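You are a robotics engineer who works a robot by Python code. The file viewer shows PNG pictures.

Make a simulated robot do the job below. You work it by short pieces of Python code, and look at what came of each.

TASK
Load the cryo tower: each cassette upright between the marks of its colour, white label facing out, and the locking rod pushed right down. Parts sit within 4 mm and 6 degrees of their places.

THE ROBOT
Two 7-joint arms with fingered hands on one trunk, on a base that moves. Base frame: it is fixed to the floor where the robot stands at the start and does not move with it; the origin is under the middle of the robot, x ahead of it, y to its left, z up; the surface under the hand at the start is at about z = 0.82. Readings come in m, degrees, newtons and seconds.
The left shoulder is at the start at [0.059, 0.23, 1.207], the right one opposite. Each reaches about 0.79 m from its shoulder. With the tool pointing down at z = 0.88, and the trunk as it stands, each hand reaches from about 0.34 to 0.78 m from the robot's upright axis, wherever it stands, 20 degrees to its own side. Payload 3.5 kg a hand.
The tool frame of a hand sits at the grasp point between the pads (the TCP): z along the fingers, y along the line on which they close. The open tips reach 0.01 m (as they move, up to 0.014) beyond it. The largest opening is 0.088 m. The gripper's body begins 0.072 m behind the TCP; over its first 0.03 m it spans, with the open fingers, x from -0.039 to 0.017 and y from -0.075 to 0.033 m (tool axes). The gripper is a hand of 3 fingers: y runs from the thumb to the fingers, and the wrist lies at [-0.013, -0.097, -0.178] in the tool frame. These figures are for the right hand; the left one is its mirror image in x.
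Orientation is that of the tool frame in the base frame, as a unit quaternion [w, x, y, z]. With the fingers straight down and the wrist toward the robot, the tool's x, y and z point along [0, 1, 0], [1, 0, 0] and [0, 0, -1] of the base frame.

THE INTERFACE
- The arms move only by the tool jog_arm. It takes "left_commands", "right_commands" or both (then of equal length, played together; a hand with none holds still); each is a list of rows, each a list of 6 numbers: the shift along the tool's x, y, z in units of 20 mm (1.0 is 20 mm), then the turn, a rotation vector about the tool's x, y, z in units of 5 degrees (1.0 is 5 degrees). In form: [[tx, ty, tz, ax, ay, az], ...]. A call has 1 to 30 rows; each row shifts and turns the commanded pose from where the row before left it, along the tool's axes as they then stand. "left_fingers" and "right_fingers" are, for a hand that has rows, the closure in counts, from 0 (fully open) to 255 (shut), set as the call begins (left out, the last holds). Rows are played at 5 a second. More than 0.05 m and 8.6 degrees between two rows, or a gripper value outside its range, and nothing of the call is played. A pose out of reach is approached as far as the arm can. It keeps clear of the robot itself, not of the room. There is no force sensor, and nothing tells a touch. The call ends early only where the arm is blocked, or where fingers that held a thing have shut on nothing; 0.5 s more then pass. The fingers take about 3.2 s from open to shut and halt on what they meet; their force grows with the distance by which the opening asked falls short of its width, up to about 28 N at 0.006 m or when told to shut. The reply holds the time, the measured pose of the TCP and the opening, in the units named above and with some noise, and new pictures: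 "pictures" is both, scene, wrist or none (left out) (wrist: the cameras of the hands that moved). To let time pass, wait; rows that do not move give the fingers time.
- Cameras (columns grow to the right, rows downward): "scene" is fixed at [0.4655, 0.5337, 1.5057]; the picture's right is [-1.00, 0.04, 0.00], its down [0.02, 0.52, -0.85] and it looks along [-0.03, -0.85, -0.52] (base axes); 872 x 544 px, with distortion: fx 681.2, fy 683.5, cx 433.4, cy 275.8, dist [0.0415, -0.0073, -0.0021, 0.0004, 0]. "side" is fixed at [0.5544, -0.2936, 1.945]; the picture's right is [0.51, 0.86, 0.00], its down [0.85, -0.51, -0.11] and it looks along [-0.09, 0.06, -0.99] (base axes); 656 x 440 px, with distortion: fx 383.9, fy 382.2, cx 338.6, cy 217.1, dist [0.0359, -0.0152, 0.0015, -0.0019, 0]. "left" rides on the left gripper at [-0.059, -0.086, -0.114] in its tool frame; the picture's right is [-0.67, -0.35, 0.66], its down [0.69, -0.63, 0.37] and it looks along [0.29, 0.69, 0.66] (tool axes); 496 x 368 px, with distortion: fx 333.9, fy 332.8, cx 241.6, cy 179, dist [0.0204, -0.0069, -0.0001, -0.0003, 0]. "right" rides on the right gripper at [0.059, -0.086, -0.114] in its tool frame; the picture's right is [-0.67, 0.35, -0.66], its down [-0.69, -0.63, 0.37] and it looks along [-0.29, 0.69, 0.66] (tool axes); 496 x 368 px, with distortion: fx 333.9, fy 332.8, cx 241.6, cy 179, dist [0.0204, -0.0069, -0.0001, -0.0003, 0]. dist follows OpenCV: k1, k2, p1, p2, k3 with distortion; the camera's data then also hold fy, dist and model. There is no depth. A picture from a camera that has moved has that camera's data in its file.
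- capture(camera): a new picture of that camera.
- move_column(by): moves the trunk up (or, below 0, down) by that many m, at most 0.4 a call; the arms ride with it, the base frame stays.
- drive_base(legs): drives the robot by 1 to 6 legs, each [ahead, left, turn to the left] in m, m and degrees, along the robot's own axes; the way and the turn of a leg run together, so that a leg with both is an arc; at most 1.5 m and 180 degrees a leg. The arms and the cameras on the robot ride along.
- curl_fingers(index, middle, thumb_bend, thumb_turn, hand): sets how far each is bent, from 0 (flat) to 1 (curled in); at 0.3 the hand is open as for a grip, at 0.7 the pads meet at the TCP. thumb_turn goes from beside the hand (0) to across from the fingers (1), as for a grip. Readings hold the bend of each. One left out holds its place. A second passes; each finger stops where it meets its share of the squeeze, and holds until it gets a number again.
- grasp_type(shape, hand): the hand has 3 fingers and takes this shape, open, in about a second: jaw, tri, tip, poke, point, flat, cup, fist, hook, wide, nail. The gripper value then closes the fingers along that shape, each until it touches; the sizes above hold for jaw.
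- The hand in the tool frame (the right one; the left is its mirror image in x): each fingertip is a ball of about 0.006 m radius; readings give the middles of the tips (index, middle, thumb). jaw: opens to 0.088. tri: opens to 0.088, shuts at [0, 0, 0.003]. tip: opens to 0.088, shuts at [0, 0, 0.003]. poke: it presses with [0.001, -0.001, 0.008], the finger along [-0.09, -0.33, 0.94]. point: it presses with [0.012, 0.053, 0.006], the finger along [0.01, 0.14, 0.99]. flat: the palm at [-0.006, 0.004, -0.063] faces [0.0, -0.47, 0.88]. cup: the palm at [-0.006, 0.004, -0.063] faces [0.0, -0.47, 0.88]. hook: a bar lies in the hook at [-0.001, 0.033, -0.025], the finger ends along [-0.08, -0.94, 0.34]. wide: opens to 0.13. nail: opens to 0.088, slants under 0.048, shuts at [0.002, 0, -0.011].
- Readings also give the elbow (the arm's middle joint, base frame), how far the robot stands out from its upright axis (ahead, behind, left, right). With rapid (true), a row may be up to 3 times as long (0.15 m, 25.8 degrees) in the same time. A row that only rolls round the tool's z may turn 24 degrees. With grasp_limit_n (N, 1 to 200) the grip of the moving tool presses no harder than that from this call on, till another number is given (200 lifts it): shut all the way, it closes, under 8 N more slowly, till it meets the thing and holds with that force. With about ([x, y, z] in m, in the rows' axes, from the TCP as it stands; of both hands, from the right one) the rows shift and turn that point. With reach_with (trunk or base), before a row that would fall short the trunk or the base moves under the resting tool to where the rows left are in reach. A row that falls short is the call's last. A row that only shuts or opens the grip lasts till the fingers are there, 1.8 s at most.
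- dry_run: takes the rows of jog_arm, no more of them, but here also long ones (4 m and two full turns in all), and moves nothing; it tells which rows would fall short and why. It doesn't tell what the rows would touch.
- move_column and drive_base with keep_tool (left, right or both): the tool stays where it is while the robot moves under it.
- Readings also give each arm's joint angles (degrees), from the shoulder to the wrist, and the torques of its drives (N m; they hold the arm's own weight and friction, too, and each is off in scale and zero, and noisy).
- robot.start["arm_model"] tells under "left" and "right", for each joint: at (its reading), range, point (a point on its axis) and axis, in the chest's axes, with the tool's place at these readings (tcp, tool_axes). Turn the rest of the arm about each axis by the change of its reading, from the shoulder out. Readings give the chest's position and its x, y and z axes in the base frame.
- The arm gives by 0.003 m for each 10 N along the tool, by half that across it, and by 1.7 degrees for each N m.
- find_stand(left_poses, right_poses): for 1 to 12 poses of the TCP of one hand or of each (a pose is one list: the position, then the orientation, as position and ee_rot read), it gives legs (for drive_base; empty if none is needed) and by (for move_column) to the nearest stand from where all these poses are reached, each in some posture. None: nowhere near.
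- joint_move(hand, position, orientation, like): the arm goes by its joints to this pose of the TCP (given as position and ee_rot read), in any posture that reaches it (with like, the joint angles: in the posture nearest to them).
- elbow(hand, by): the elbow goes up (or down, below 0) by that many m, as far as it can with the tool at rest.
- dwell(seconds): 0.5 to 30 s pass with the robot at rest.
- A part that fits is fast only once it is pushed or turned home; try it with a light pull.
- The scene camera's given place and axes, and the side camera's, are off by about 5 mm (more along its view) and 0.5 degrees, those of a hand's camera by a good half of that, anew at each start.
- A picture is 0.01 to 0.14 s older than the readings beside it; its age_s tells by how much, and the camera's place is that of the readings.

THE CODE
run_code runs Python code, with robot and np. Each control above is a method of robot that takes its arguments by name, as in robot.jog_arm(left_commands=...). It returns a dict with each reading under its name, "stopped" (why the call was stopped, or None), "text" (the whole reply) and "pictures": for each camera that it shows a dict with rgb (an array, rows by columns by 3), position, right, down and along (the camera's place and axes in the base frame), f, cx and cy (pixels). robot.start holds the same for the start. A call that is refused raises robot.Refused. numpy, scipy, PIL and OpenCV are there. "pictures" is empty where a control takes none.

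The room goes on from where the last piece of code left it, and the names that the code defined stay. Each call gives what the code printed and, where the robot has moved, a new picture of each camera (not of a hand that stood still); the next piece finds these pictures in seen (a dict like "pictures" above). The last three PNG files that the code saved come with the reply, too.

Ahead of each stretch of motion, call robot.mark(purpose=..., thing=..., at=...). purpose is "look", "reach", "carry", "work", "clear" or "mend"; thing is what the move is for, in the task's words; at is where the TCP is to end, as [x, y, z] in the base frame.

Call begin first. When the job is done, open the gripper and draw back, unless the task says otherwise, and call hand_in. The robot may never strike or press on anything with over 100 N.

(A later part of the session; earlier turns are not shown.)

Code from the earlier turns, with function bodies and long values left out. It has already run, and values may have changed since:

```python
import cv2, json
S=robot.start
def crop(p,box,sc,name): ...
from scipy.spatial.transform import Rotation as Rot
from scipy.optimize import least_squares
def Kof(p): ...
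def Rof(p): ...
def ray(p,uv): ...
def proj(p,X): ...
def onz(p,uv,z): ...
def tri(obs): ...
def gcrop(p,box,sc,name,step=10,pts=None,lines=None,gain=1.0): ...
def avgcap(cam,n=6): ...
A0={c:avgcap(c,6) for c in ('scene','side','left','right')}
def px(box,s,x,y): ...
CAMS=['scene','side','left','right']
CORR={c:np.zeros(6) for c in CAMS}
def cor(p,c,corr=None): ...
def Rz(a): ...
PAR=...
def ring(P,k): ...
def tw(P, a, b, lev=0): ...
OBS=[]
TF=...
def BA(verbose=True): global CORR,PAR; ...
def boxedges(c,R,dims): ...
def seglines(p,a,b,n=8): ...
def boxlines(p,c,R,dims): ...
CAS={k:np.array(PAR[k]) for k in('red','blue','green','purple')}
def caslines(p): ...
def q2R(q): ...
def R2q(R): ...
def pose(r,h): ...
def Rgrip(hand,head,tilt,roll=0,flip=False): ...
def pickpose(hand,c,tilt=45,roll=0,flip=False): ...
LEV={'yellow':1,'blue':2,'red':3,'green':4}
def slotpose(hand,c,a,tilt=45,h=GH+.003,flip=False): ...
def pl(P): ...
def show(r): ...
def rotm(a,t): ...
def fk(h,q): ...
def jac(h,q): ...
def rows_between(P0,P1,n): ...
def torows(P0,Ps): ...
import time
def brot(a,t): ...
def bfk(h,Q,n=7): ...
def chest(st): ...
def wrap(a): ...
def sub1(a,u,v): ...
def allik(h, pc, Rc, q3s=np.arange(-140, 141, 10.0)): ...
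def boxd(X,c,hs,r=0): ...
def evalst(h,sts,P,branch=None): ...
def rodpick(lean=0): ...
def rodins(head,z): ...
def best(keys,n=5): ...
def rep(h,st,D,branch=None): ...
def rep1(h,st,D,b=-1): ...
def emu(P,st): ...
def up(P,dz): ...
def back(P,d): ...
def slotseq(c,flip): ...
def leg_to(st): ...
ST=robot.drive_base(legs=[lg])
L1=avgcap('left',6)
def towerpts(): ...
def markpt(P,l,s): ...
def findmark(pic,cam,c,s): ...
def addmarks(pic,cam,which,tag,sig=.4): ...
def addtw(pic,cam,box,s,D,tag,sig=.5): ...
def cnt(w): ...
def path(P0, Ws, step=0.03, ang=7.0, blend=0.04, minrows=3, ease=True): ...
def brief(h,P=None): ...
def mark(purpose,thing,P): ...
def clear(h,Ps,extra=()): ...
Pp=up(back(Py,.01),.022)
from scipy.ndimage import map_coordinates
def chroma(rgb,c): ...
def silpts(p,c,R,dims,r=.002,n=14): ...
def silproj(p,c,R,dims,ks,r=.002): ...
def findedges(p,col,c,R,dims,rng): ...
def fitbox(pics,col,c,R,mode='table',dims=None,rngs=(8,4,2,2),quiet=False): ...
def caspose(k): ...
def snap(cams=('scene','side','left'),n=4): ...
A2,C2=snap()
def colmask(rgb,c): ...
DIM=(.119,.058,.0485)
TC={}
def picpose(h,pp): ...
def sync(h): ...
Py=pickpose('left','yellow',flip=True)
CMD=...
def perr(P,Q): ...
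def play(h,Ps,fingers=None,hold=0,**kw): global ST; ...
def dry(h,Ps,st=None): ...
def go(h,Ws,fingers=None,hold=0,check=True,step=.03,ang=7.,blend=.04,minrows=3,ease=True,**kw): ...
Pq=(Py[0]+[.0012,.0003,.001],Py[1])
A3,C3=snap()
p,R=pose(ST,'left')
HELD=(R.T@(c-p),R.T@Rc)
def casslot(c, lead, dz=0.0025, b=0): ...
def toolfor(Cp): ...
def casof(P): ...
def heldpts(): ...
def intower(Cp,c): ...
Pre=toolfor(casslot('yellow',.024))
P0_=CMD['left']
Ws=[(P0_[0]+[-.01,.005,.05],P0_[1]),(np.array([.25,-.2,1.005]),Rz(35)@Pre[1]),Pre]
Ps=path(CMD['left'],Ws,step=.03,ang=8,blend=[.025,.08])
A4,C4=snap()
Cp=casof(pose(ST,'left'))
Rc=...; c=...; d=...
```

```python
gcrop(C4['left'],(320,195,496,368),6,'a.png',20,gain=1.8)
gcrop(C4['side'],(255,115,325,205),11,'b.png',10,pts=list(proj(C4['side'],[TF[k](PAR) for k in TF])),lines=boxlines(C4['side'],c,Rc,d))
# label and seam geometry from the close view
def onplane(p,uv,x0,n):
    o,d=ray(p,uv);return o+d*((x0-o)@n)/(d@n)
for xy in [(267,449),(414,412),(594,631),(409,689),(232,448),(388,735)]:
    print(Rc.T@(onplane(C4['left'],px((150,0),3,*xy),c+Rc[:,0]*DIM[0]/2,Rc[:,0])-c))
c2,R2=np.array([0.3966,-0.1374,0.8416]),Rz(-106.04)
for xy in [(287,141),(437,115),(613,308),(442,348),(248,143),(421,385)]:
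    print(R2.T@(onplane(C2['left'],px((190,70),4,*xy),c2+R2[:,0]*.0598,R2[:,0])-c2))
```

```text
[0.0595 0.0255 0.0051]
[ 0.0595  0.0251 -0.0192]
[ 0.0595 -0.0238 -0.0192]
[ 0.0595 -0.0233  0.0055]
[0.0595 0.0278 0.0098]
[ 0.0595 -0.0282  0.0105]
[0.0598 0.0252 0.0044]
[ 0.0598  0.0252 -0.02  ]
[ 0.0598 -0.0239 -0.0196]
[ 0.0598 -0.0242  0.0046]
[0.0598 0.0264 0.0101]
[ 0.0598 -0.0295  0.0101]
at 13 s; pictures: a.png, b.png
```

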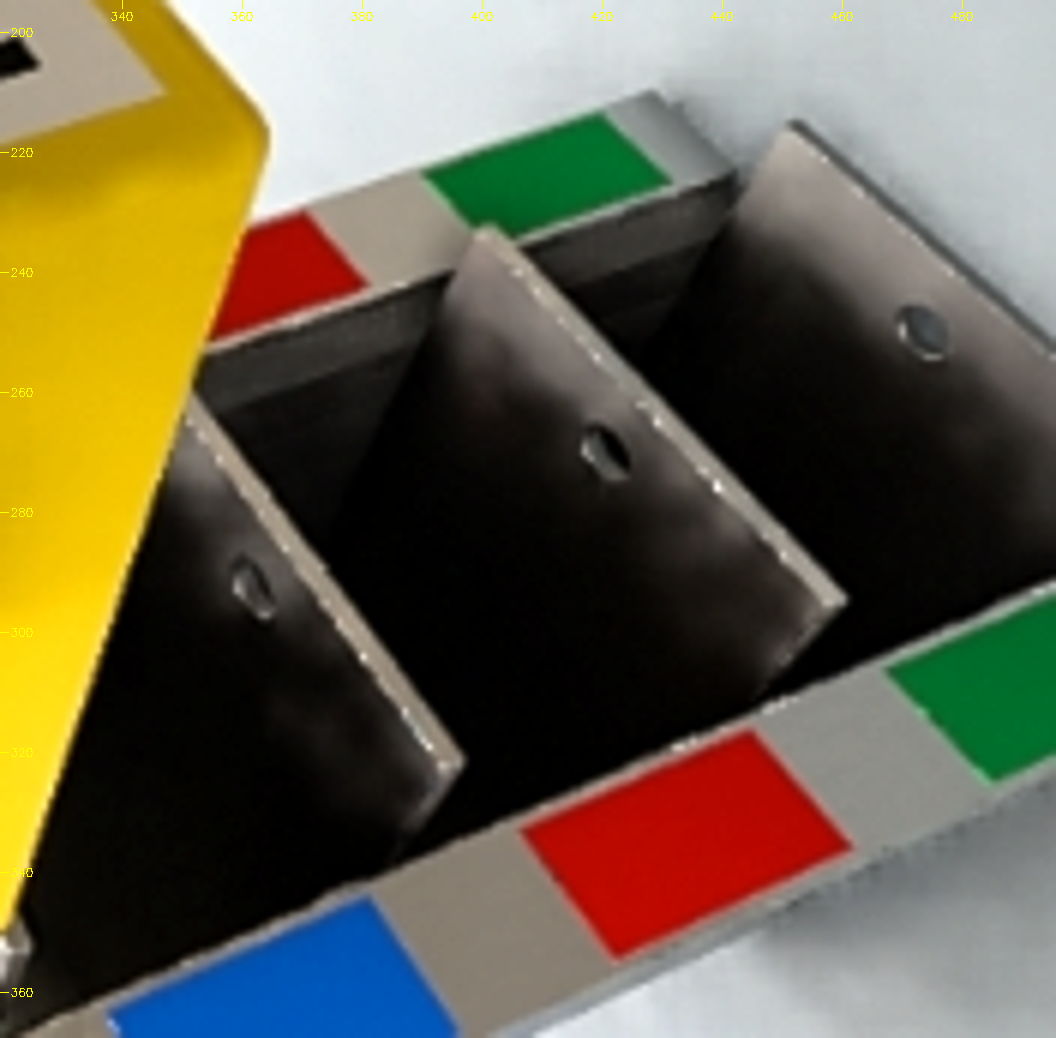

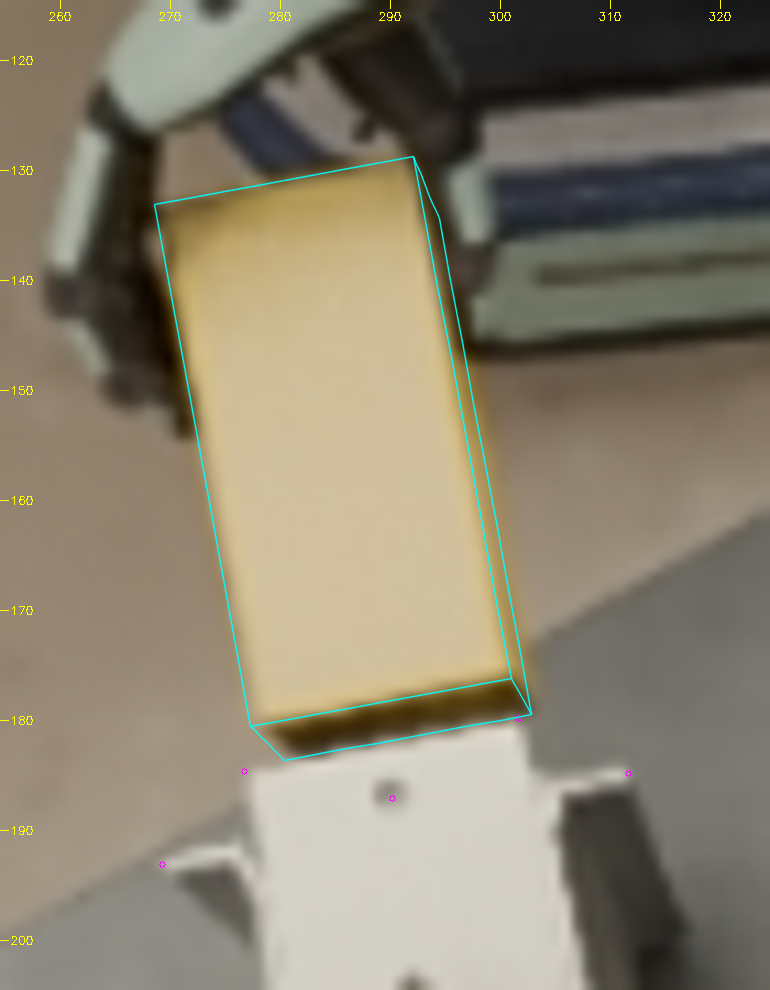

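```python
PAR['cd']=np.array([.119,.058,.0485,.0102,.0246,.0048,-.0195]) # L W H seam, label half width, top, bottom
PAR['mk2']=np.array([.0075,.0155])
def cpose(P,k):
    v=P[k]
    if len(v)==3: return np.array([v[0],v[1],P['ztop'][0]-P['cd'][2]/2]),Rz(v[2])
    return np.array(v[:3]),Rot.from_euler('ZYX',v[3:],degrees=True).as_matrix()
def casfeat(c,R,cd,o,r=.0015):
    out={}
    for k,(a,b,n1,n2) in enumerate(boxedges(c,R,cd[:3]-2*r)):
        m=np.cross(b-a,a-o);m/=np.linalg.norm(m);m*=np.sign(m@(n1+n2));v=o-a
        out[('sil',k)]=(a+m*r,b+m*r,m,(v@n1>r)!=(v@n2>r))
    L,W=cd[0]/2,cd[1]/2;z=cd[3];g=lambda *x:c+R@np.array(x)
    for k,(a,b,n) in enumerate([((L,-W,z),(L,W,z),(1,0,0)),((-L,-W,z),(-L,W,z),(-1,0,0)),((-L,W,z),(L,W,z),(0,1,0)),((-L,-W,z),(L,-W,z),(0,-1,0))]):
        v=o-g(*a);nn=R@np.array(n);out[('seam',k)]=(g(*a)-nn*.0003,g(*b)-nn*.0003,R[:,2],v@nn/np.linalg.norm(v)>.25)
    w,t,bo=cd[4:7];v=o-g(L,0,0);vis=v@R[:,0]/np.linalg.norm(v)>.3
    for k,(a,b,n) in enumerate([((L,-w,t),(L,w,t),(0,0,-1)),((L,-w,bo),(L,w,bo),(0,0,1)),((L,w,bo),(L,w,t),(0,-1,0)),((L,-w,bo),(L,-w,t),(0,1,0))]):
        out[('lab',k)]=(g(*a),g(*b),R@np.array(n),vis and np.linalg.norm(v)<.4)
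    return out
def markfeat(P,col):
    out={};l=LEV[col];w,h=P['mk2'];Rt=Rz(P['tower'][2])
    for s in(-1,1):
        c=markpt(P,l,s);g=lambda y,z:c+Rt@[0,y,z]
        for k,(a,b,n) in enumerate([((-w,h),(w,h),(0,0,1)),((-w,-h),(w,-h),(0,0,-1)),((w,-h),(w,h),(0,1,0)),((-w,-h),(-w,h),(0,-1,0))]): out[('mk',s,k)]=(g(*a),g(*b),Rt@np.array(n),True)
    return out
def measure(p,feats,col,rng=2.5):
    rgb=p['rgb'].astype(float);H,W=rgb.shape[:2];ch=chroma(p['rgb'],col);out=[];t=np.arange(-rng-2,rng+2.01,.25)
    for k,(a,b,m,vis) in feats.items():
        if not vis or min((a-p['position'])@p['along'],(b-p['position'])@p['along'])<.03: continue
        e=proj(p,[a,b]);n=int(np.clip(np.linalg.norm(e[0]-e[1])/4,3,10));X=a+(b-a)*np.linspace(.12,.88,n)[:,None]
        U=proj(p,X);tt=proj(p,X+(b-a)*.01)-U;nn=np.stack([tt[:,1],-tt[:,0]],1);nn/=np.linalg.norm(nn,axis=1,keepdims=True);nn*=np.sign((nn*(proj(p,X+m*.001)-U)).sum(1))[:,None]
        for u,v in zip(U,nn):
            xy=u+t[:,None]*v;tg=np.array([-v[1],v[0]])
            if xy.min()<2 or xy[:,0].max()>W-3 or xy[:,1].max()>H-3: continue
            pr=np.mean([np.stack([map_coordinates(rgb[...,i],(xy+o*tg)[:,::-1].T,order=1) for i in range(3)],1) for o in(-1,0,1)],0);cc=map_coordinates(ch,xy[:,::-1].T,order=1)
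            if k[0]=='seam': s=pr.sum(1);g=(s[:-16]+s[16:])/2-s[8:-8]
            else: g=np.linalg.norm(pr[11:-5]-pr[5:-11],axis=1)
            j=int(np.argmax(g))
            if j in(0,len(g)-1) or g[j]<10: continue
            if k[0]=='seam':
                if min(cc[0],cc[-1])<.3: continue
            elif cc[j]-cc[j+16]<.07 or cc[j]<.15 or cc[j+16]>.35: continue
            lo,hi=max(0,j-4),min(len(g),j+5);w=np.maximum(g[lo:hi]-.6*g[j],0);out.append((k,u+v*(w@t[8+lo:8+hi]/w.sum())))
    return out
PICS={};LF={}
def addpic(name,pic,cam):
    PICS[name]=(pic,cam)
    if cam in('left','right'): PAR['d_'+name]=np.zeros(6)
def cpic(name):
    pic,cam=PICS[name];d=CORR[cam]+PAR.get('d_'+name,0);return cor(pic,cam,{cam:d})
def feats(P,what,col,o): return markfeat(P,col) if what=='tower' else casfeat(*cpose(P,what),P['cd'],o)
def addlines(name,what,col,rng=2.5):
    p=cpic(name);m=measure(p,feats(PAR,what,col,p['position']),col,rng)
    if m:
        uv=np.array([u for _,u in m]);LF[(name,what,col)]=([k for k,_ in m],np.c_[cv2.undistortPoints(uv[:,None],Kof(p),np.array(p['dist'],float))[:,0],np.ones(len(m))],uv)
    return len(m)
def BA2(free=None,show=()):
    global PAR,CORR
    for c in CAMS: PAR['c_'+c]=CORR[c]
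    keys=free or list(PAR);n2={id(v[0]):k for k,v in PICS.items()};G=[]
    def cam_(P,pic,cam,name,R): 
        d=P['c_'+cam]+P.get('d_%s'%name,0);return np.array(pic['position'])+R@d[:3],R@Rot.from_rotvec(d[3:]).as_matrix()
    for p,c,uv,fn,s,n in OBS:
        nn=cv2.undistortPoints(np.array([[uv]],float),Kof(p),np.array(p['dist'],float))[0,0]
        def g(P,p=p,c=c,fn=fn,s=s,nn=nn,R=Rof(p)):
            o,Rc=cam_(P,p,c,n2.get(id(p)),R);v=Rc.T@(fn(P)-o);return (v[:2]/v[2]-nn)*p['f']/s
        G.append((n,g))
    for (name,what,col),(ks,N,uv) in LF.items():
        pic,cam=PICS[name]
        def g(P,pic=pic,cam=cam,name=name,what=what,col=col,ks=ks,N=N,R=Rof(pic)):
            o,Rc=cam_(P,pic,cam,name,R);f=feats(P,what,col,o);l=np.cross(np.array([f[k][0] for k in ks])-o,np.array([f[k][1] for k in ks])-o)@Rc
            return (l*N).sum(1)/np.linalg.norm(l[:,:2],axis=1)*pic['f']/np.array([.8 if k[0]=='sil' else .5 for k in ks])
        G.append(((name,what,col),g))
    for k in list(PAR):
        if k[:2]=='c_': sg=np.r_[.003,.003,.005,[np.radians(.3)]*3]*(1 if k[2]=='s' else .55)
        elif k[:2]=='d_': sg=np.r_[[.0006]*3,[np.radians(.08)]*3]
        else: continue
        G.append((k,lambda P,k=k,sg=sg:P[k]/sg))
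    class Spy(dict):
        def __getitem__(s,k): s.u.add(k);return dict.__getitem__(s,k)
        def get(s,k,d=None): s.u.add(k);return dict.get(s,k,d)
    P={k:np.array(v,float) for k,v in PAR.items()};GG=[]
    for n,g in G:
        sp=Spy(P);sp.u=set();g(sp);u=[k for k in keys if k in sp.u]
        if u: GG.append((n,g,u))
    off=dict(zip(keys,np.cumsum([0]+[len(P[k]) for k in keys])));NP=sum(len(P[k]) for k in keys)
    for it in range(3):
        rs=[];Js=[]
        for n,g,u in GG:
            r=g(P);J=np.zeros((len(r),NP))
            for k in u:
                for i in range(len(P[k])): P[k][i]+=1e-6;J[:,off[k]+i]=(g(P)-r)/1e-6;P[k][i]-=1e-6
            rs.append(r);Js.append(J)
        r=np.concatenate(rs);J=np.vstack(Js);dx=np.zeros(NP);pri=np.concatenate([[isinstance(n,str) and n[1]=='_']*len(x) for (n,_,_),x in zip(GG,rs)])
        for k in range(12):
            w=np.where(pri,1,1/(1+((r+J@dx)/(1.5 if it or k>3 else 5))**2));Hh=(J*w[:,None]).T@J+1e-6*np.eye(NP);dx=-np.linalg.solve(Hh,J.T@(w*r))
        for k in keys: P[k]=P[k]+dx[off[k]:off[k]+len(P[k])]
    sd_=np.sqrt(np.diag(np.linalg.inv(Hh)));PAR=P;CORR={c:P['c_'+c] for c in CAMS}
    for k in show: print(k,P[k],'+-',sd_[off[k]:off[k]+len(P[k])])
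    return {n:(len(x),round(float(np.median(np.abs(x))),2)) for (n,_,_),x in zip(GG,rs) if isinstance(n,tuple)}
for c_ in CAMS: addpic(c_+'0',A0[c_],c_)
addpic('left1',L1,'left')
for i,A in((2,A2),(3,A3),(4,A4)):
    for c_ in A: addpic(c_+str(i),A[c_],c_)
def p6(c,R): return np.r_[c,Rot.from_matrix(R).as_euler('ZYX',degrees=True)]
PAR['Y2']=np.array([.3966,-.1374,-106.1]);PAR['Y3']=np.array([.3971,-.1375,.8414,-105.27,-.3,0]);PAR['Y4']=p6(c,Rc)
addtw(A4['left'],'left',(320,195),6,{('hole',2):(253,587),('hole',3):(605,452),('hole',4):(923,332),('frontR',4):(789,124)},'L4')
t0=time.time()
for rng in(3,2):
    for i in(2,3,4):
        for c_ in('left','scene','side'): addlines(c_+str(i),'Y%d'%i,'yellow',rng)
    for col in LEV: addlines('left1','tower',col,1.5);addlines('left4','tower',col,rng)
    LF.pop(('left4','tower','yellow'),None)
    for col in('red','blue','green','purple'):
        for n in('scene0','side0','left0','left2'): addlines(n,col,col,2)
    st_=BA2(show=['c_scene','c_side','c_left','d_left2','d_left4','ztop','cd','tower','tz','tdim','mk','mk2','Y3','Y4'] if rng==2 else ())
print(st_,time.time()-t0)
DIM=tuple(PAR['cd'][:3]);intower(cpose(PAR,'Y4'),'yellow')
```

```text
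c_scene [ 0.0002 -0.0013 -0.005   0.0031  0.0006 -0.0039] +- [0.0015 0.0014 0.0016 0.0012 0.0015 0.001 ]
c_side [-0.0008  0.0009 -0.0031 -0.002  -0.0048  0.0006] +- [0.0022 0.0021 0.002  0.0019 0.0021 0.0016]
c_left [-0.0003  0.0008 -0.0013 -0.0015  0.0036 -0.0025] +- [0.0009 0.0006 0.0007 0.0014 0.001  0.0011]
d_left2 [-0.0005  0.0003 -0.001  -0.0001  0.0003  0.0005] +- [0.0004 0.0005 0.0004 0.0011 0.001  0.0011]
d_left4 [ 0.0007 -0.0001  0.0002  0.0003 -0.0001 -0.001 ] +- [0.0005 0.0006 0.0005 0.0013 0.0011 0.0011]
ztop [0.8673] +- [0.0011]
cd [ 0.1192  0.057   0.0483  0.0098  0.0245  0.005  -0.0193] +- [0.0003 0.0002 0.0002 0.0001 0.0001 0.0001 0.0001]
tower [  0.3464  -0.3102 160.323 ] +- [0.0006 0.0007 0.1293]
tz [1.0418 0.0552] +- [0.001  0.0001]
tdim [0.0123 0.03   0.1297 0.0332 0.0044 0.0515] +- [0.0003 0.0002 0.0005 0.0003 0.0005 0.0007]
mk [-0.0031  0.0417  0.0264] +- [0.0004 0.0001 0.0003]
mk2 [0.0083 0.0171] +- [0.     0.0001]
Y3 [   0.3965   -0.1387    0.8435 -104.7132    0.2307    0.0462] +- [0.0006 0.0006 0.001  0.1509 0.124  0.1918]
Y4 [  0.2686  -0.2799   1.0147 160.9695  -1.6788  -1.1265] +- [0.0006 0.0006 0.001  0.1532 0.1393 0.1677]
{('left2', 'Y2', 'yellow'): (99, 0.38), ('scene2', 'Y2', 'yellow'): (58, 0.26), ('side2', 'Y2', 'yellow'): (24, 0.14), ('left3', 'Y3', 'yellow'): (91, 0.43), ('scene3', 'Y3', 'yellow'): (59, 0.17), ('side3', 'Y3', 'yellow'): (19, 0.26), ('left4', 'Y4', 'yellow'): (90, 0.31), ('scene4', 'Y4', 'yellow'): (33, 0.44), ('side4', 'Y4', 'yellow'): (14, 0.26), ('left1', 'tower', 'yellow'): (28, 0.66), ('left1', 'tower', 'blue'): (24, 0.22), ('left4', 'tower', 'blue'): (15, 0.07), ('left1', 'tower', 'red'): (24, 0.32), ('left4', 'tower', 'red'): (48, 0.29), ('left1', 'tower', 'green'): (24, 0.45), ('left4', 'tower', 'green'): (37,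 0.38), ('scene0', 'red', 'red'): (32, 0.19), ('side0', 'red', 'red'): (34, 0.21), ('left0', 'red', 'red'): (33, 0.29), ('left2', 'red', 'red'): (3, 0.29), ('scene0', 'blue', 'blue'): (31, 0.41), ('side0', 'blue', 'blue'): (27, 0.22), ('left0', 'blue', 'blue'): (9, 0.48), ('left2', 'blue', 'blue'): (13, 0.18), ('scene0', 'green', 'green'): (49, 0.32), ('side0', 'green', 'green'): (22, 0.19), ('left0', 'green', 'green'): (34, 0.1), ('left2', 'green', 'green'): (31, 0.26), ('scene0', 'purple', 'purple'): (60, 0.28), ('side0', 'purple', 'purple'): (31, 0.95), ('left0', 'purple', 'purple'): (38, 0.28), ('left2', 'purple', 'purple'): (18, 0.44)} 3.510662078857422
  lead(a,b,z) mm [24.6 -3.5  2.1] label end [143.7  -2.2   5.6] ypr [ 0.65 -1.68 -1.13]
at 13 s; pictures: none, as the robot has not moved
```

```python
ZT=PAR['ztop'][0]-DIM[2]
for k in CAS: CAS[k]=np.array(PAR[k])
def setheld(Cp,h='left'):
    global HELD
    p,R=pose(ST,h);HELD=(R.T@(Cp[0]-p),R.T@Cp[1])
v=.7*PAR['Y4']+.3*p6(c+[0,0,.002],Rc);setheld(cpose({'v':v},'v'))
Q=toolfor(casslot('yellow',.0155,.0023));Q=(Q[0]-np.array([.0005,.0004,.0014]),Q[1])
go('left',[Q],step=.006,ang=1.5,minrows=3)
def checkheld(i,col,cams=('left','scene','side'),towercols=None,draw=True):
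    A,C=snap(cams);key='H%d'%i;Cp=casof(pose(ST,'left'));print(' predicted',end='');intower(Cp,col);PAR[key]=p6(*Cp)
    for c_ in cams: addpic(c_+str(i),A[c_],c_)
    for rng in(6,3,2):
        for c_ in cams: addlines(c_+str(i),key,col,rng if c_=='left' else min(rng,4))
        for tc in (towercols if towercols is not None else [k for k in LEV if k!=col]): addlines('left'+str(i),'tower',tc,min(rng,4))
        s=BA2([key,'d_left%d'%i])
    print(s,PAR['d_left%d'%i]);print(' measured ',end='');intower(cpose(PAR,key),col)
    if draw:
        for c_,nm_ in(('scene','a.png'),('side','b.png')):
            p=cpic(c_+str(i));u=proj(p,tw(PAR,.04,0,LEV[col]-.5))[0].astype(int);w=(80,50) if c_=='scene' else (35,45)
            gcrop(p,(u[0]-w[0],u[1]-w[1],u[0]+w[0],u[1]+w[1]),7 if c_=='scene' else 9,nm_,20,lines=boxlines(p,*cpose(PAR,key),DIM),pts=proj(p,towerpts()),gain=1.2)
    return cpose(PAR,key)
Cp=checkheld(5,'yellow')
```

```text
t=14.0 stop=None p=[ 0.2504 -0.2769  1.0208] w=0.0446 q=[111.2, 37.3, -103.7, 108.2, 40.6, -45.6, 49.1] el=[0.2347, 0.103, 1.2857] base=[-0.1979, 0.0006, -25.2] chest z=1.1775 err mm=[ 0.5 -1.1  1.8] deg=[-0.06  0.42  0.22]
  tips [[-0.0045, 0.0302, 0.0035], [0.0082, 0.0308, 0.0035], [0.0009, -0.0336, 0.0016]] bend [0.48, 0.48, 0.55, 1.0] tq [13.19, 4.54, 5.61, -0.19, -0.4, -0.08, 0.0]
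sync left [ 0.2511 -0.2756  1.0198] moved [ 0.7  1.3 -1. ]
  settled err [1.2 0.2 0.8] mm [0.03 0.36 0.26] deg
 predicted  lead(a,b,z) mm [15.  -0.3  1.1] label end [134.2   0.2   1.9] ypr [ 0.26 -0.35  0.09]
{('left5', 'H5', 'yellow'): (90, 0.27), ('scene5', 'H5', 'yellow'): (31, 0.33), ('side5', 'H5', 'yellow'): (10, 0.43), ('left5', 'tower', 'blue'): (19, 0.11), ('left5', 'tower', 'red'): (51, 0.26), ('left5', 'tower', 'green'): (32, 0.24)} [ 0.0005  0.0009 -0.0006 -0.0016  0.0014  0.0011]
 measured   lead(a,b,z) mm [15.  -2.7  1.9] label end [134.2  -1.3   2.1] ypr [ 0.7  -0.11 -0.26]
at 14 s; pictures: scene, left, side, a.png, b.png
```

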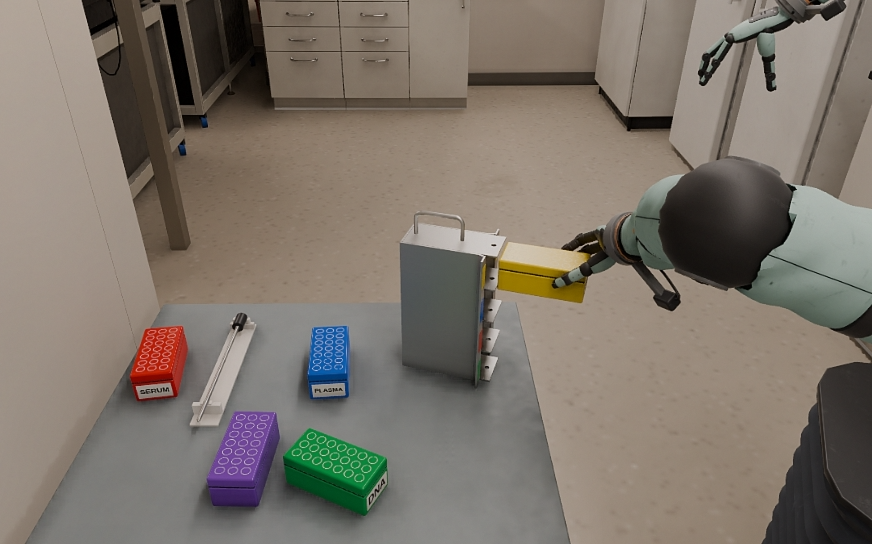

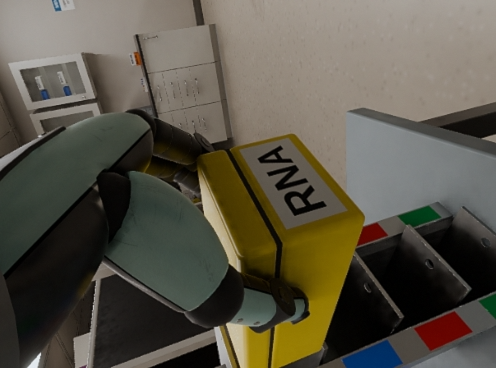

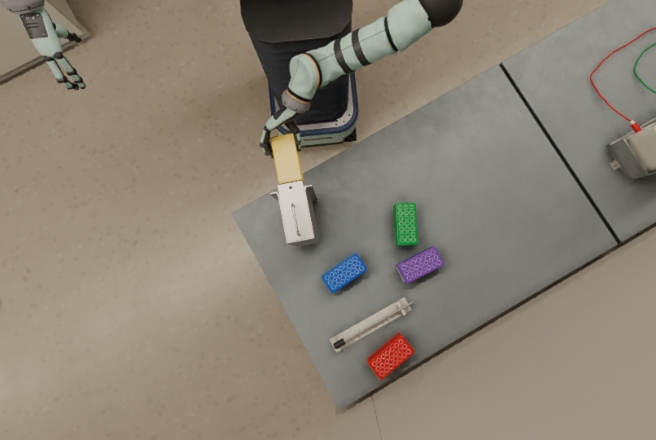

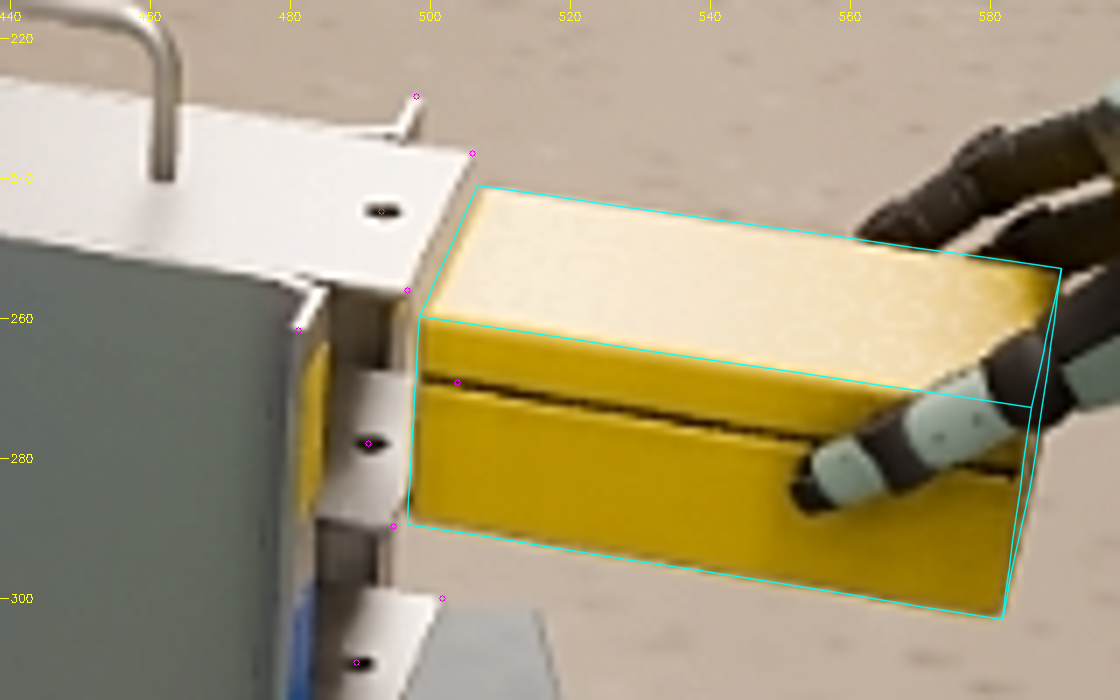

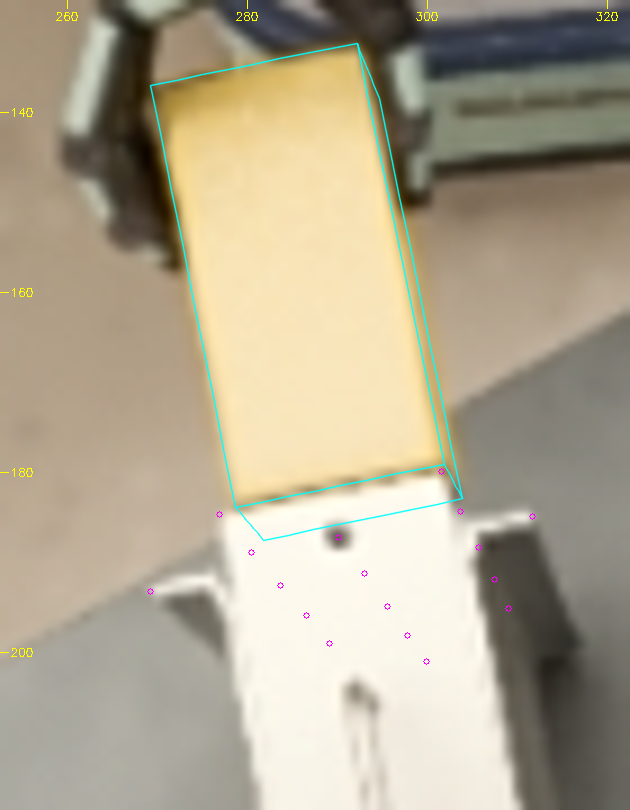

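```python
def towershift(ref=None,n=3):
    a=cv2.cvtColor((ref or A0['scene'])['rgb'],cv2.COLOR_RGB2GRAY).astype(np.float32);b=cv2.cvtColor(avgcap('scene',n)['rgb'],cv2.COLOR_RGB2GRAY).astype(np.float32);out=[]
    for x0,y0,x1,y1 in((392,216,470,262),(392,345,425,378)):
        W=np.array([[1,0,x0],[0,1,y0]],np.float32)
        try: cc,W=cv2.findTransformECC(a[y0:y1,x0:x1],b,W,cv2.MOTION_TRANSLATION,(3,60,1e-5),None,3);out.append([W[0,2]-x0,W[1,2]-y0,cc])
        except Exception: out.append([9,9,0])
    out=np.round(out,2);print('  tower shift px',out.tolist());return out
setheld((Cp[0]+Rz(PAR['tower'][2])@[0,.0004,0],Cp[1]))
P_=pose(ST,'left');E=(P_[0]-CMD['left'][0],P_[1]@CMD['left'][1].T)
def aim(Cp,k=.7): Q=toolfor(Cp);return Q[0]-k*E[0],Rot.from_rotvec(-k*Rot.from_matrix(E[1]).as_rotvec()).as_matrix()@Q[1]
mark('carry','yellow cassette',toolfor(casslot('yellow',-.065)))
Ps=[aim(casslot('yellow',l,.0022)) for l in(.013,.009,.004,-.001,-.006)]
play('left',Ps);s=towershift()
if np.abs(s[0,:2]).max()<.5:
    play('left',[aim(casslot('yellow',l,z)) for l,z in zip((-.011,-.018,-.026,-.035,-.044,-.053,-.060,-.065),(.0022,.002,.002,.002,.0018,.0015,.0012,.001))]);s=towershift()
```

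```text
t=15.5 stop=None p=[ 0.2713 -0.2842  1.02  ] w=0.0446 q=[111.5, 37.0, -105.2, 103.6, 39.4, -39.7, 46.0] el=[0.2318, 0.1045, 1.2855] base=[-0.1979, 0.0006, -25.2] chest z=1.177 err mm=[ 1.7 -0.3  0.6] deg=[0.07 0.05 0.17]
  tips [[-0.0045, 0.0302, 0.0035], [0.0093, 0.0302, 0.0028], [-0.0013, -0.0345, 0.0024]] bend [0.48, 0.48, 0.54, 0.99] tq [13.56, 5.92, 5.67, -0.54, -0.31, -0.09, -0.05]
sync left [ 0.2725 -0.282   1.02  ] moved [1.2 2.2 0. ]
  settled err [3.  1.9 0.6] mm [0.14 0.11 0.05] deg
  tower shift px [[-0.04, 0.11, 1.0], [-0.43, -0.82, 0.99]]
t=17.4 stop=None p=[ 0.3262 -0.3032  1.0199] w=0.0446 q=[111.9, 34.0, -109.1, 89.6, 41.6, -26.0, 36.7] el=[0.2305, 0.0906, 1.2842] base=[-0.1979, 0.0006, -25.2] chest z=1.1771 err mm=[1.1 0.5 1.7] deg=[0.14 0.14 0.06]
  tips [[-0.0035, 0.0298, 0.0032], [0.009, 0.031, 0.0029], [-0.0004, -0.0339, 0.0014]] bend [0.48, 0.48, 0.54, 1.0] tq [14.03, 6.18, 5.32, -1.57, -0.27, -0.02, 0.0]
sync left [ 0.3284 -0.3026  1.0193] moved [ 2.2  0.6 -0.6]
  settled err [3.2 1.1 1. ] mm [ 0.33  0.05 -0.03] deg
  tower shift px [[-0.01, 0.12, 1.0], [-0.39, -0.74, 0.99]]
at 17 s; pictures: scene, left, side
```

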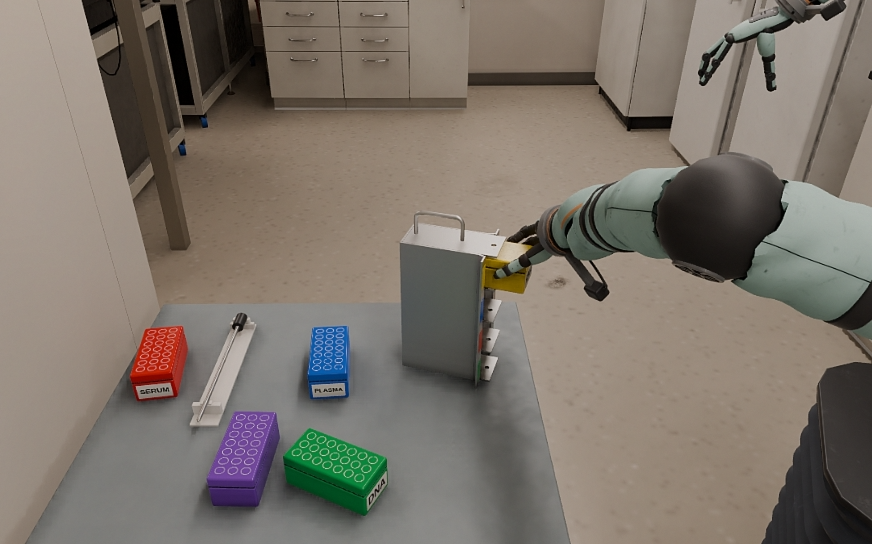

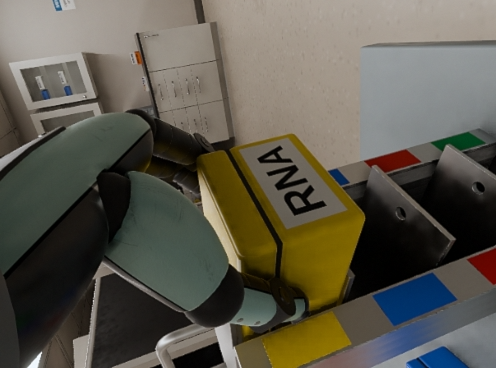

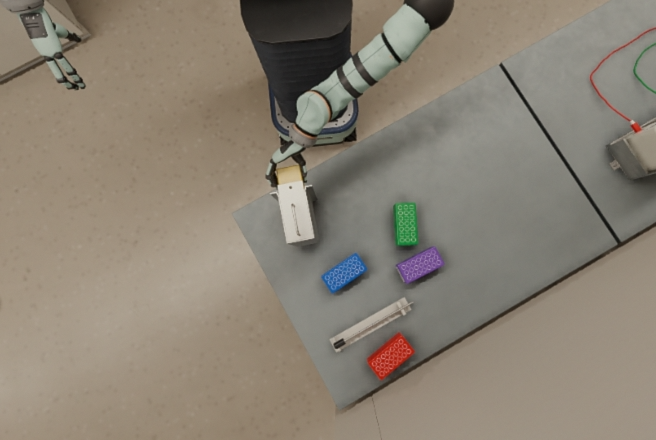

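```python
def pushpose(c,label_a,flip,tilt=68,z=.0185,b=0):
    t=np.radians(tilt);lead=.006+.003*np.sin(t)+(.009 if flip else .005)*np.cos(t)
    return tw(PAR,label_a+lead,b,LEV[c])+[0,0,z],Rgrip('left',PAR['tower'][2]+180,tilt,0,flip)
Pb=pushpose('yellow',.062,True,52,.03)
print(dry('left',[Pb,pushpose('yellow',.058,True),pushpose('yellow',-.008,True)]))
mark('clear','yellow cassette',Pb)
play('left',[],fingers=cnt(.074),hold=1)
assert ST['left_width']>.066
go('left',[Pb],step=.018)
A6,C6=snap()
```

```text
every row is in reach
t=18.7 stop=None p=[ 0.326  -0.3034  1.0196] w=0.075 q=[111.7, 34.0, -109.0, 89.6, 41.4, -26.2, 36.8] el=[0.2305, 0.0906, 1.2842] base=[-0.1979, 0.0006, -25.2] chest z=1.1771 err mm=[0.9 0.3 1.4] deg=[0.02 0.06 0.02]
  tips [[-0.0053, 0.0427, 0.0023], [0.0085, 0.0421, 0.0044], [0.0, -0.0447, 0.003]] bend [0.36, 0.36, 0.36, 0.98] tq [13.65, 5.57, 4.76, -1.2, -0.07, 0.1, 0.09]
sync left [ 0.3281 -0.3027  1.019 ] moved [ 2.1  0.7 -0.6]
  settled err [3.  1.  0.8] mm [ 0.27 -0.02  0.02] deg
t=20.1 stop=None p=[ 0.2757 -0.2833  1.0173] w=0.0745 q=[108.3, 36.4, -103.8, 104.3, 35.1, -45.9, 48.4] el=[0.236, 0.1011, 1.2738] base=[-0.1979, 0.0006, -25.2] chest z=1.1802 err mm=[0.8 1.3 0.6] deg=[ 0.03  0.11 -0.05]
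  tips [[-0.0053, 0.0427, 0.0023], [0.0085, 0.0421, 0.0044], [-0.0006, -0.0444, 0.0018]] bend [0.36, 0.36, 0.37, 0.98] tq [13.23, 5.1, 4.93, -0.48, -0.16, 0.11, -0.02]
sync left [ 0.2774 -0.2813  1.0167] moved [ 1.7  2.  -0.6]
  settled err [ 2.4  3.3 -0. ] mm [ 0.05 -0.04  0.01] deg
at 20 s; pictures: scene, left, side
```

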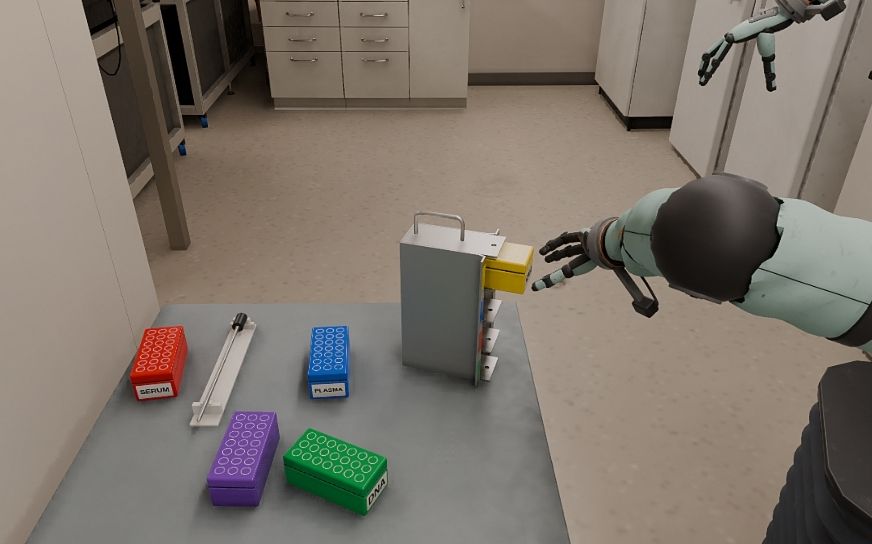

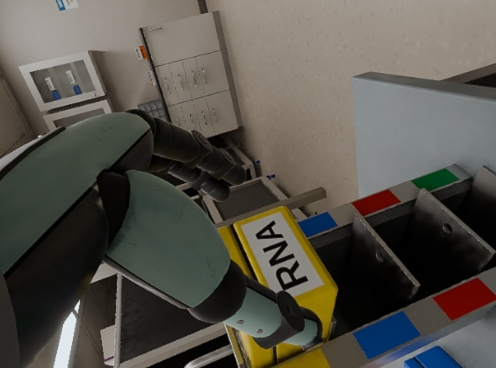

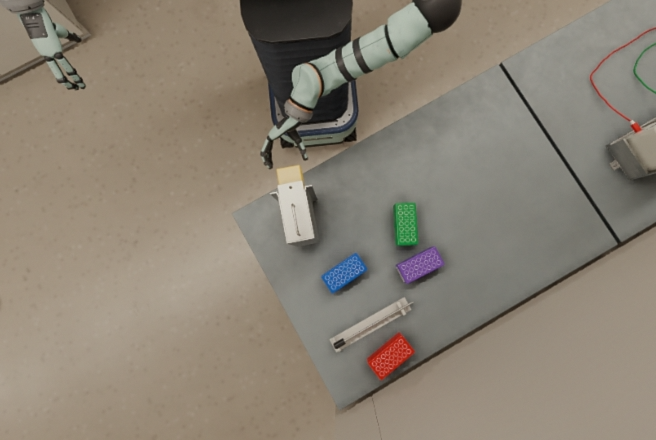

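```python
TC['left']=(np.array([-.0586,-.0862,-.1138]),TC['left'][1]);TC['right']=(np.array([.0586,-.0862,-.1138]),TC['right'][1])
P_=sync('left');print(perr(P_,CMD['left']))
EB=np.array([.0012,.0006,.0013])
def eb(P): return P[0]-EB,P[1]
def checkin(i,col,label_a,cams=('left','scene'),draw=True):
    A,C=snap(cams);key='I%d'%i
    for c_ in cams: addpic(c_+str(i),A[c_],c_)
    for rng in(4,2):
        for tc in LEV: addlines('left'+str(i),'tower',tc,rng)
        BA2(['d_left%d'%i])
    p=cpic('left%d'%i);x=np.array([label_a,0.])
    mk=lambda x:casslot(col,x[0]-DIM[0],0,x[1])
    for rng in(7,3,2):
        m=measure(p,{k:v for k,v in casfeat(*mk(x),PAR['cd'],p['position']).items() if k[0]=='lab' or k==('seam',0)},col,rng)
        def res(x):
            f=casfeat(*mk(x),PAR['cd'],p['position']);r=[]
            for k,u in m: a,b=proj(p,f[k][:2]);d=(b-a)/np.linalg.norm(b-a);r.append(d[0]*(u-a)[1]-d[1]*(u-a)[0])
            return np.r_[r,x[1]*500]
        s=least_squares(res,x,loss='cauchy',x_scale=.001);x=s.x
    print(col,'label a,b mm',np.round(x*1000,1),'n',len(m),'med',round(float(np.median(np.abs(s.fun))),2),'cam fix',PAR['d_left%d'%i])
    if draw:
        f=casfeat(*mk(x),PAR['cd'],p['position']);u=proj(p,tw(PAR,0,0,LEV[col]-.5))[0].astype(int)
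        gcrop(p,(max(0,u[0]-110),max(0,u[1]-110),min(496,u[0]+110),min(368,u[1]+110)),5,'a.png',20,lines=sum([seglines(p,*v[:2]) for k,v in f.items() if k[0]=='lab'],[]),pts=[u for _,u in m]+list(proj(p,towerpts())),gain=1.7)
    return x
x=checkin(6,'yellow',.051,draw=False)
def pushrows(c,a0,a1,flip,n=8,**kw):
    Ps=rows_between(CMD['left'],eb(pushpose(c,a0+.004,flip,**kw)),n)
    return Ps+[eb(pushpose(c,a1+(a0+.004-a1)*s,flip,**kw)) for s in(.92,.8,.65,.5,.35,.22,.12,.05,0)]
Ps=pushrows('yellow',x[0],-.0075,True);print(dry('left',Ps))
mark('work','yellow cassette',Ps[-1])
play('left',Ps,fingers=cnt(.022));towershift()
x=checkin(7,'yellow',-.007)
p,R=pose(ST,'left');print([np.round((p+R@t-tw(PAR,0,0,1))@Rz(PAR['tower'][2]),4) for t in ST['left_fingertips']])
```

```text
sync left [ 0.2765 -0.2823  1.0176] moved [-0.8 -1.   0.9]
[1.6 2.4 0.9] mm [ 0.05 -0.04  0.01] deg
yellow label a,b mm [49.8  0.3] n 44 med 0.74 cam fix [-0.0001 -0.0003 -0.0006  0.0002 -0.0005 -0.0006]
every row is in reach
t=23.8 stop=None p=[ 0.3395 -0.3077  1.0056] w=0.0227 q=[99.6, 32.2, -102.9, 91.7, 13.0, -47.1, 49.9] el=[0.2423, 0.0935, 1.2188] base=[-0.1979, 0.0007, -25.2] chest z=1.179 err mm=[-1.3  1.5  1.7] deg=[ 0.14 -0.02 -0.09]
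  tips [[-0.005, 0.0166, 0.0029], [0.0091, 0.0163, 0.0029], [-0.0007, -0.018, 0.0022]] bend [0.6, 0.61, 0.59, 1.0] tq [13.78, 5.83, 4.84, -1.5, -0.37, -0.42, -0.01]
sync left [ 0.3406 -0.3092  1.0065] moved [ 1.1 -1.5  0.9]
  settled err [-0.2 -0.   2.6] mm [ 0.16 -0.02 -0.13] deg
  tower shift px [[-0.4, -0.27, 0.99], [-0.81, -1.01, 0.98]]
yellow label a,b mm [-0.2 -2.7] n 14 med 0.09 cam fix [ 0.0007  0.0013 -0.0023  0.003   0.0036 -0.0005]
[array([0.005 , 0.0176, 0.014 ]), array([-0.0003,  0.0174,  0.0271]), array([ 0.004 , -0.0169,  0.0184])]
at 24 s; pictures: scene, left, side, a.png
```

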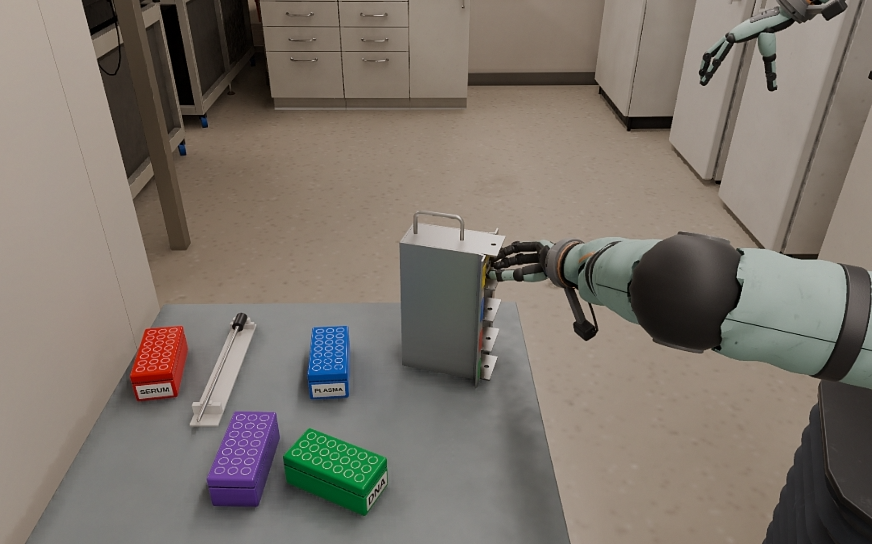

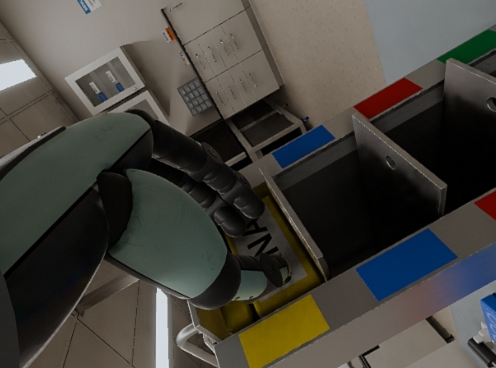

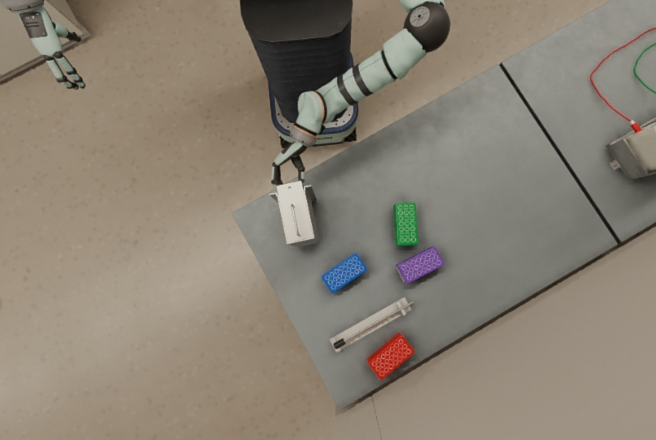

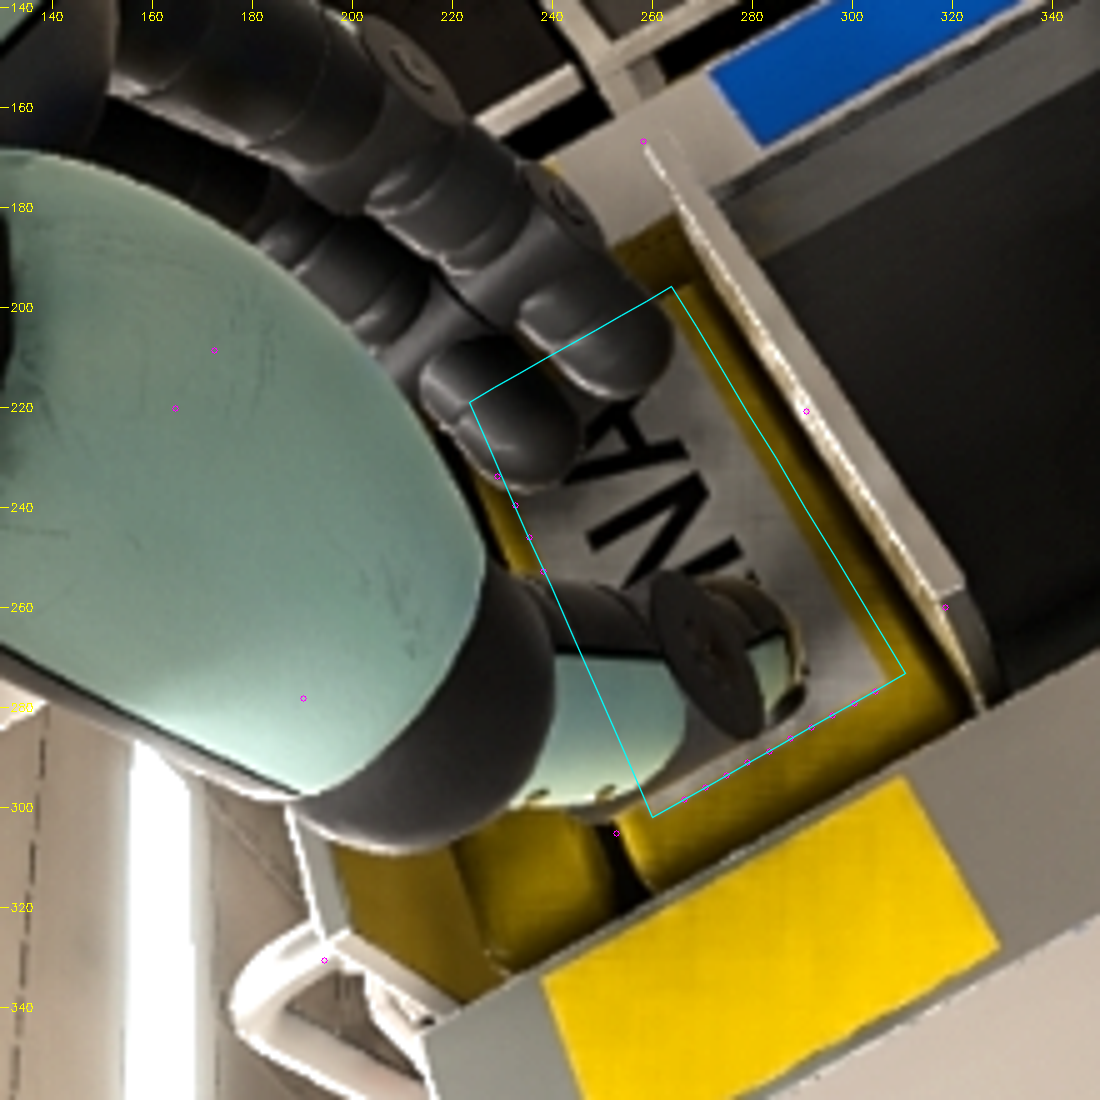

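```python
def lineres(p,f,m):
    r=[]
    for k,u in m:
        o,d=ray(p,u);l=np.cross(f[k][0]-o,f[k][1]-o);r.append(l@d/np.linalg.norm(l)*p['f'])
    return np.array(r)
def relcam(pic,cam='left',cols=LEV):
    p0=cor(pic,cam);x=np.zeros(6);mkp=lambda x:cor(p0,cam,{cam:x})
    for rng in(7,4,2,2):
        ms={c:measure(mkp(x),markfeat(PAR,c),c,rng) for c in cols}
        s=least_squares(lambda x:np.concatenate([lineres(mkp(x),markfeat(PAR,c),m)/.4 for c,m in ms.items()]+[x/np.r_[[.002]*3,[.004]*3]]),x,loss='soft_l1',x_scale=.001);x=s.x
    print('  relcam',np.round(x[:3]*1000,1),np.round(np.degrees(x[3:]),2),{c:len(m) for c,m in ms.items()},'med',round(float(np.median(np.abs(s.fun)))*.4,2));return mkp(x)
def labelfit(p,col,a0,draw='a.png'):
    x=np.array([a0,0.,0.]);mk=lambda x:casslot(col,x[0]-DIM[0],x[2],x[1])
    for rng in(5,3,2):
        m=measure(p,{k:v for k,v in casfeat(*mk(x),PAR['cd'],p['position']).items() if k[0]=='lab'},col,rng)
        s=least_squares(lambda x:np.r_[lineres(p,casfeat(*mk(x),PAR['cd'],p['position']),m)/.5,x[1]/.001,x[2]/.0004],x,loss='soft_l1',x_scale=.001);x=s.x
    print(col,'label a,b,z mm',np.round(x*1000,1),'n',[sum(k==('lab',i) for k,_ in m) for i in range(4)],'med',round(float(np.median(np.abs(s.fun)))*.5,2))
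    if draw:
        f=casfeat(*mk(x),PAR['cd'],p['position']);u=proj(p,tw(PAR,0,0,LEV[col]-.5))[0].astype(int)
        ln=sum([seglines(p,*v[:2]) for k,v in f.items() if k[0]=='lab'],[])+sum([seglines(p,*v[:2]) for c in LEV for v in markfeat(PAR,c).values()],[])
        gcrop(p,(max(0,u[0]-130),max(0,u[1]-190),min(496,u[0]+230),min(368,u[1]+130)),3,draw,20,lines=ln,pts=[u for _,u in m]+list(proj(p,towerpts())),gain=1.7)
    return x
p7=relcam(PICS['left7'][0]);labelfit(p7,'yellow',-.006)
p6_=relcam(PICS['left6'][0]);labelfit(p6_,'yellow',.05,'b.png')
```

```text
relcam [ 0.2  2.4 -2.4] [ 0.42  0.44 -0.19] {'yellow': 26, 'blue': 51, 'red': 38, 'green': 18} med 0.19
yellow label a,b,z mm [-9.5  1.   1.2] n [3, 10, 0, 10] med 0.06
  relcam [ 0.1 -0.4 -0.7] [-0.01 -0.07 -0.04] {'yellow': 7, 'blue': 53, 'red': 59, 'green': 28} med 0.11
yellow label a,b,z mm [53.5 -2.   1.2] n [9, 10, 10, 7] med 0.05
at 24 s; pictures: a.png, b.png
```

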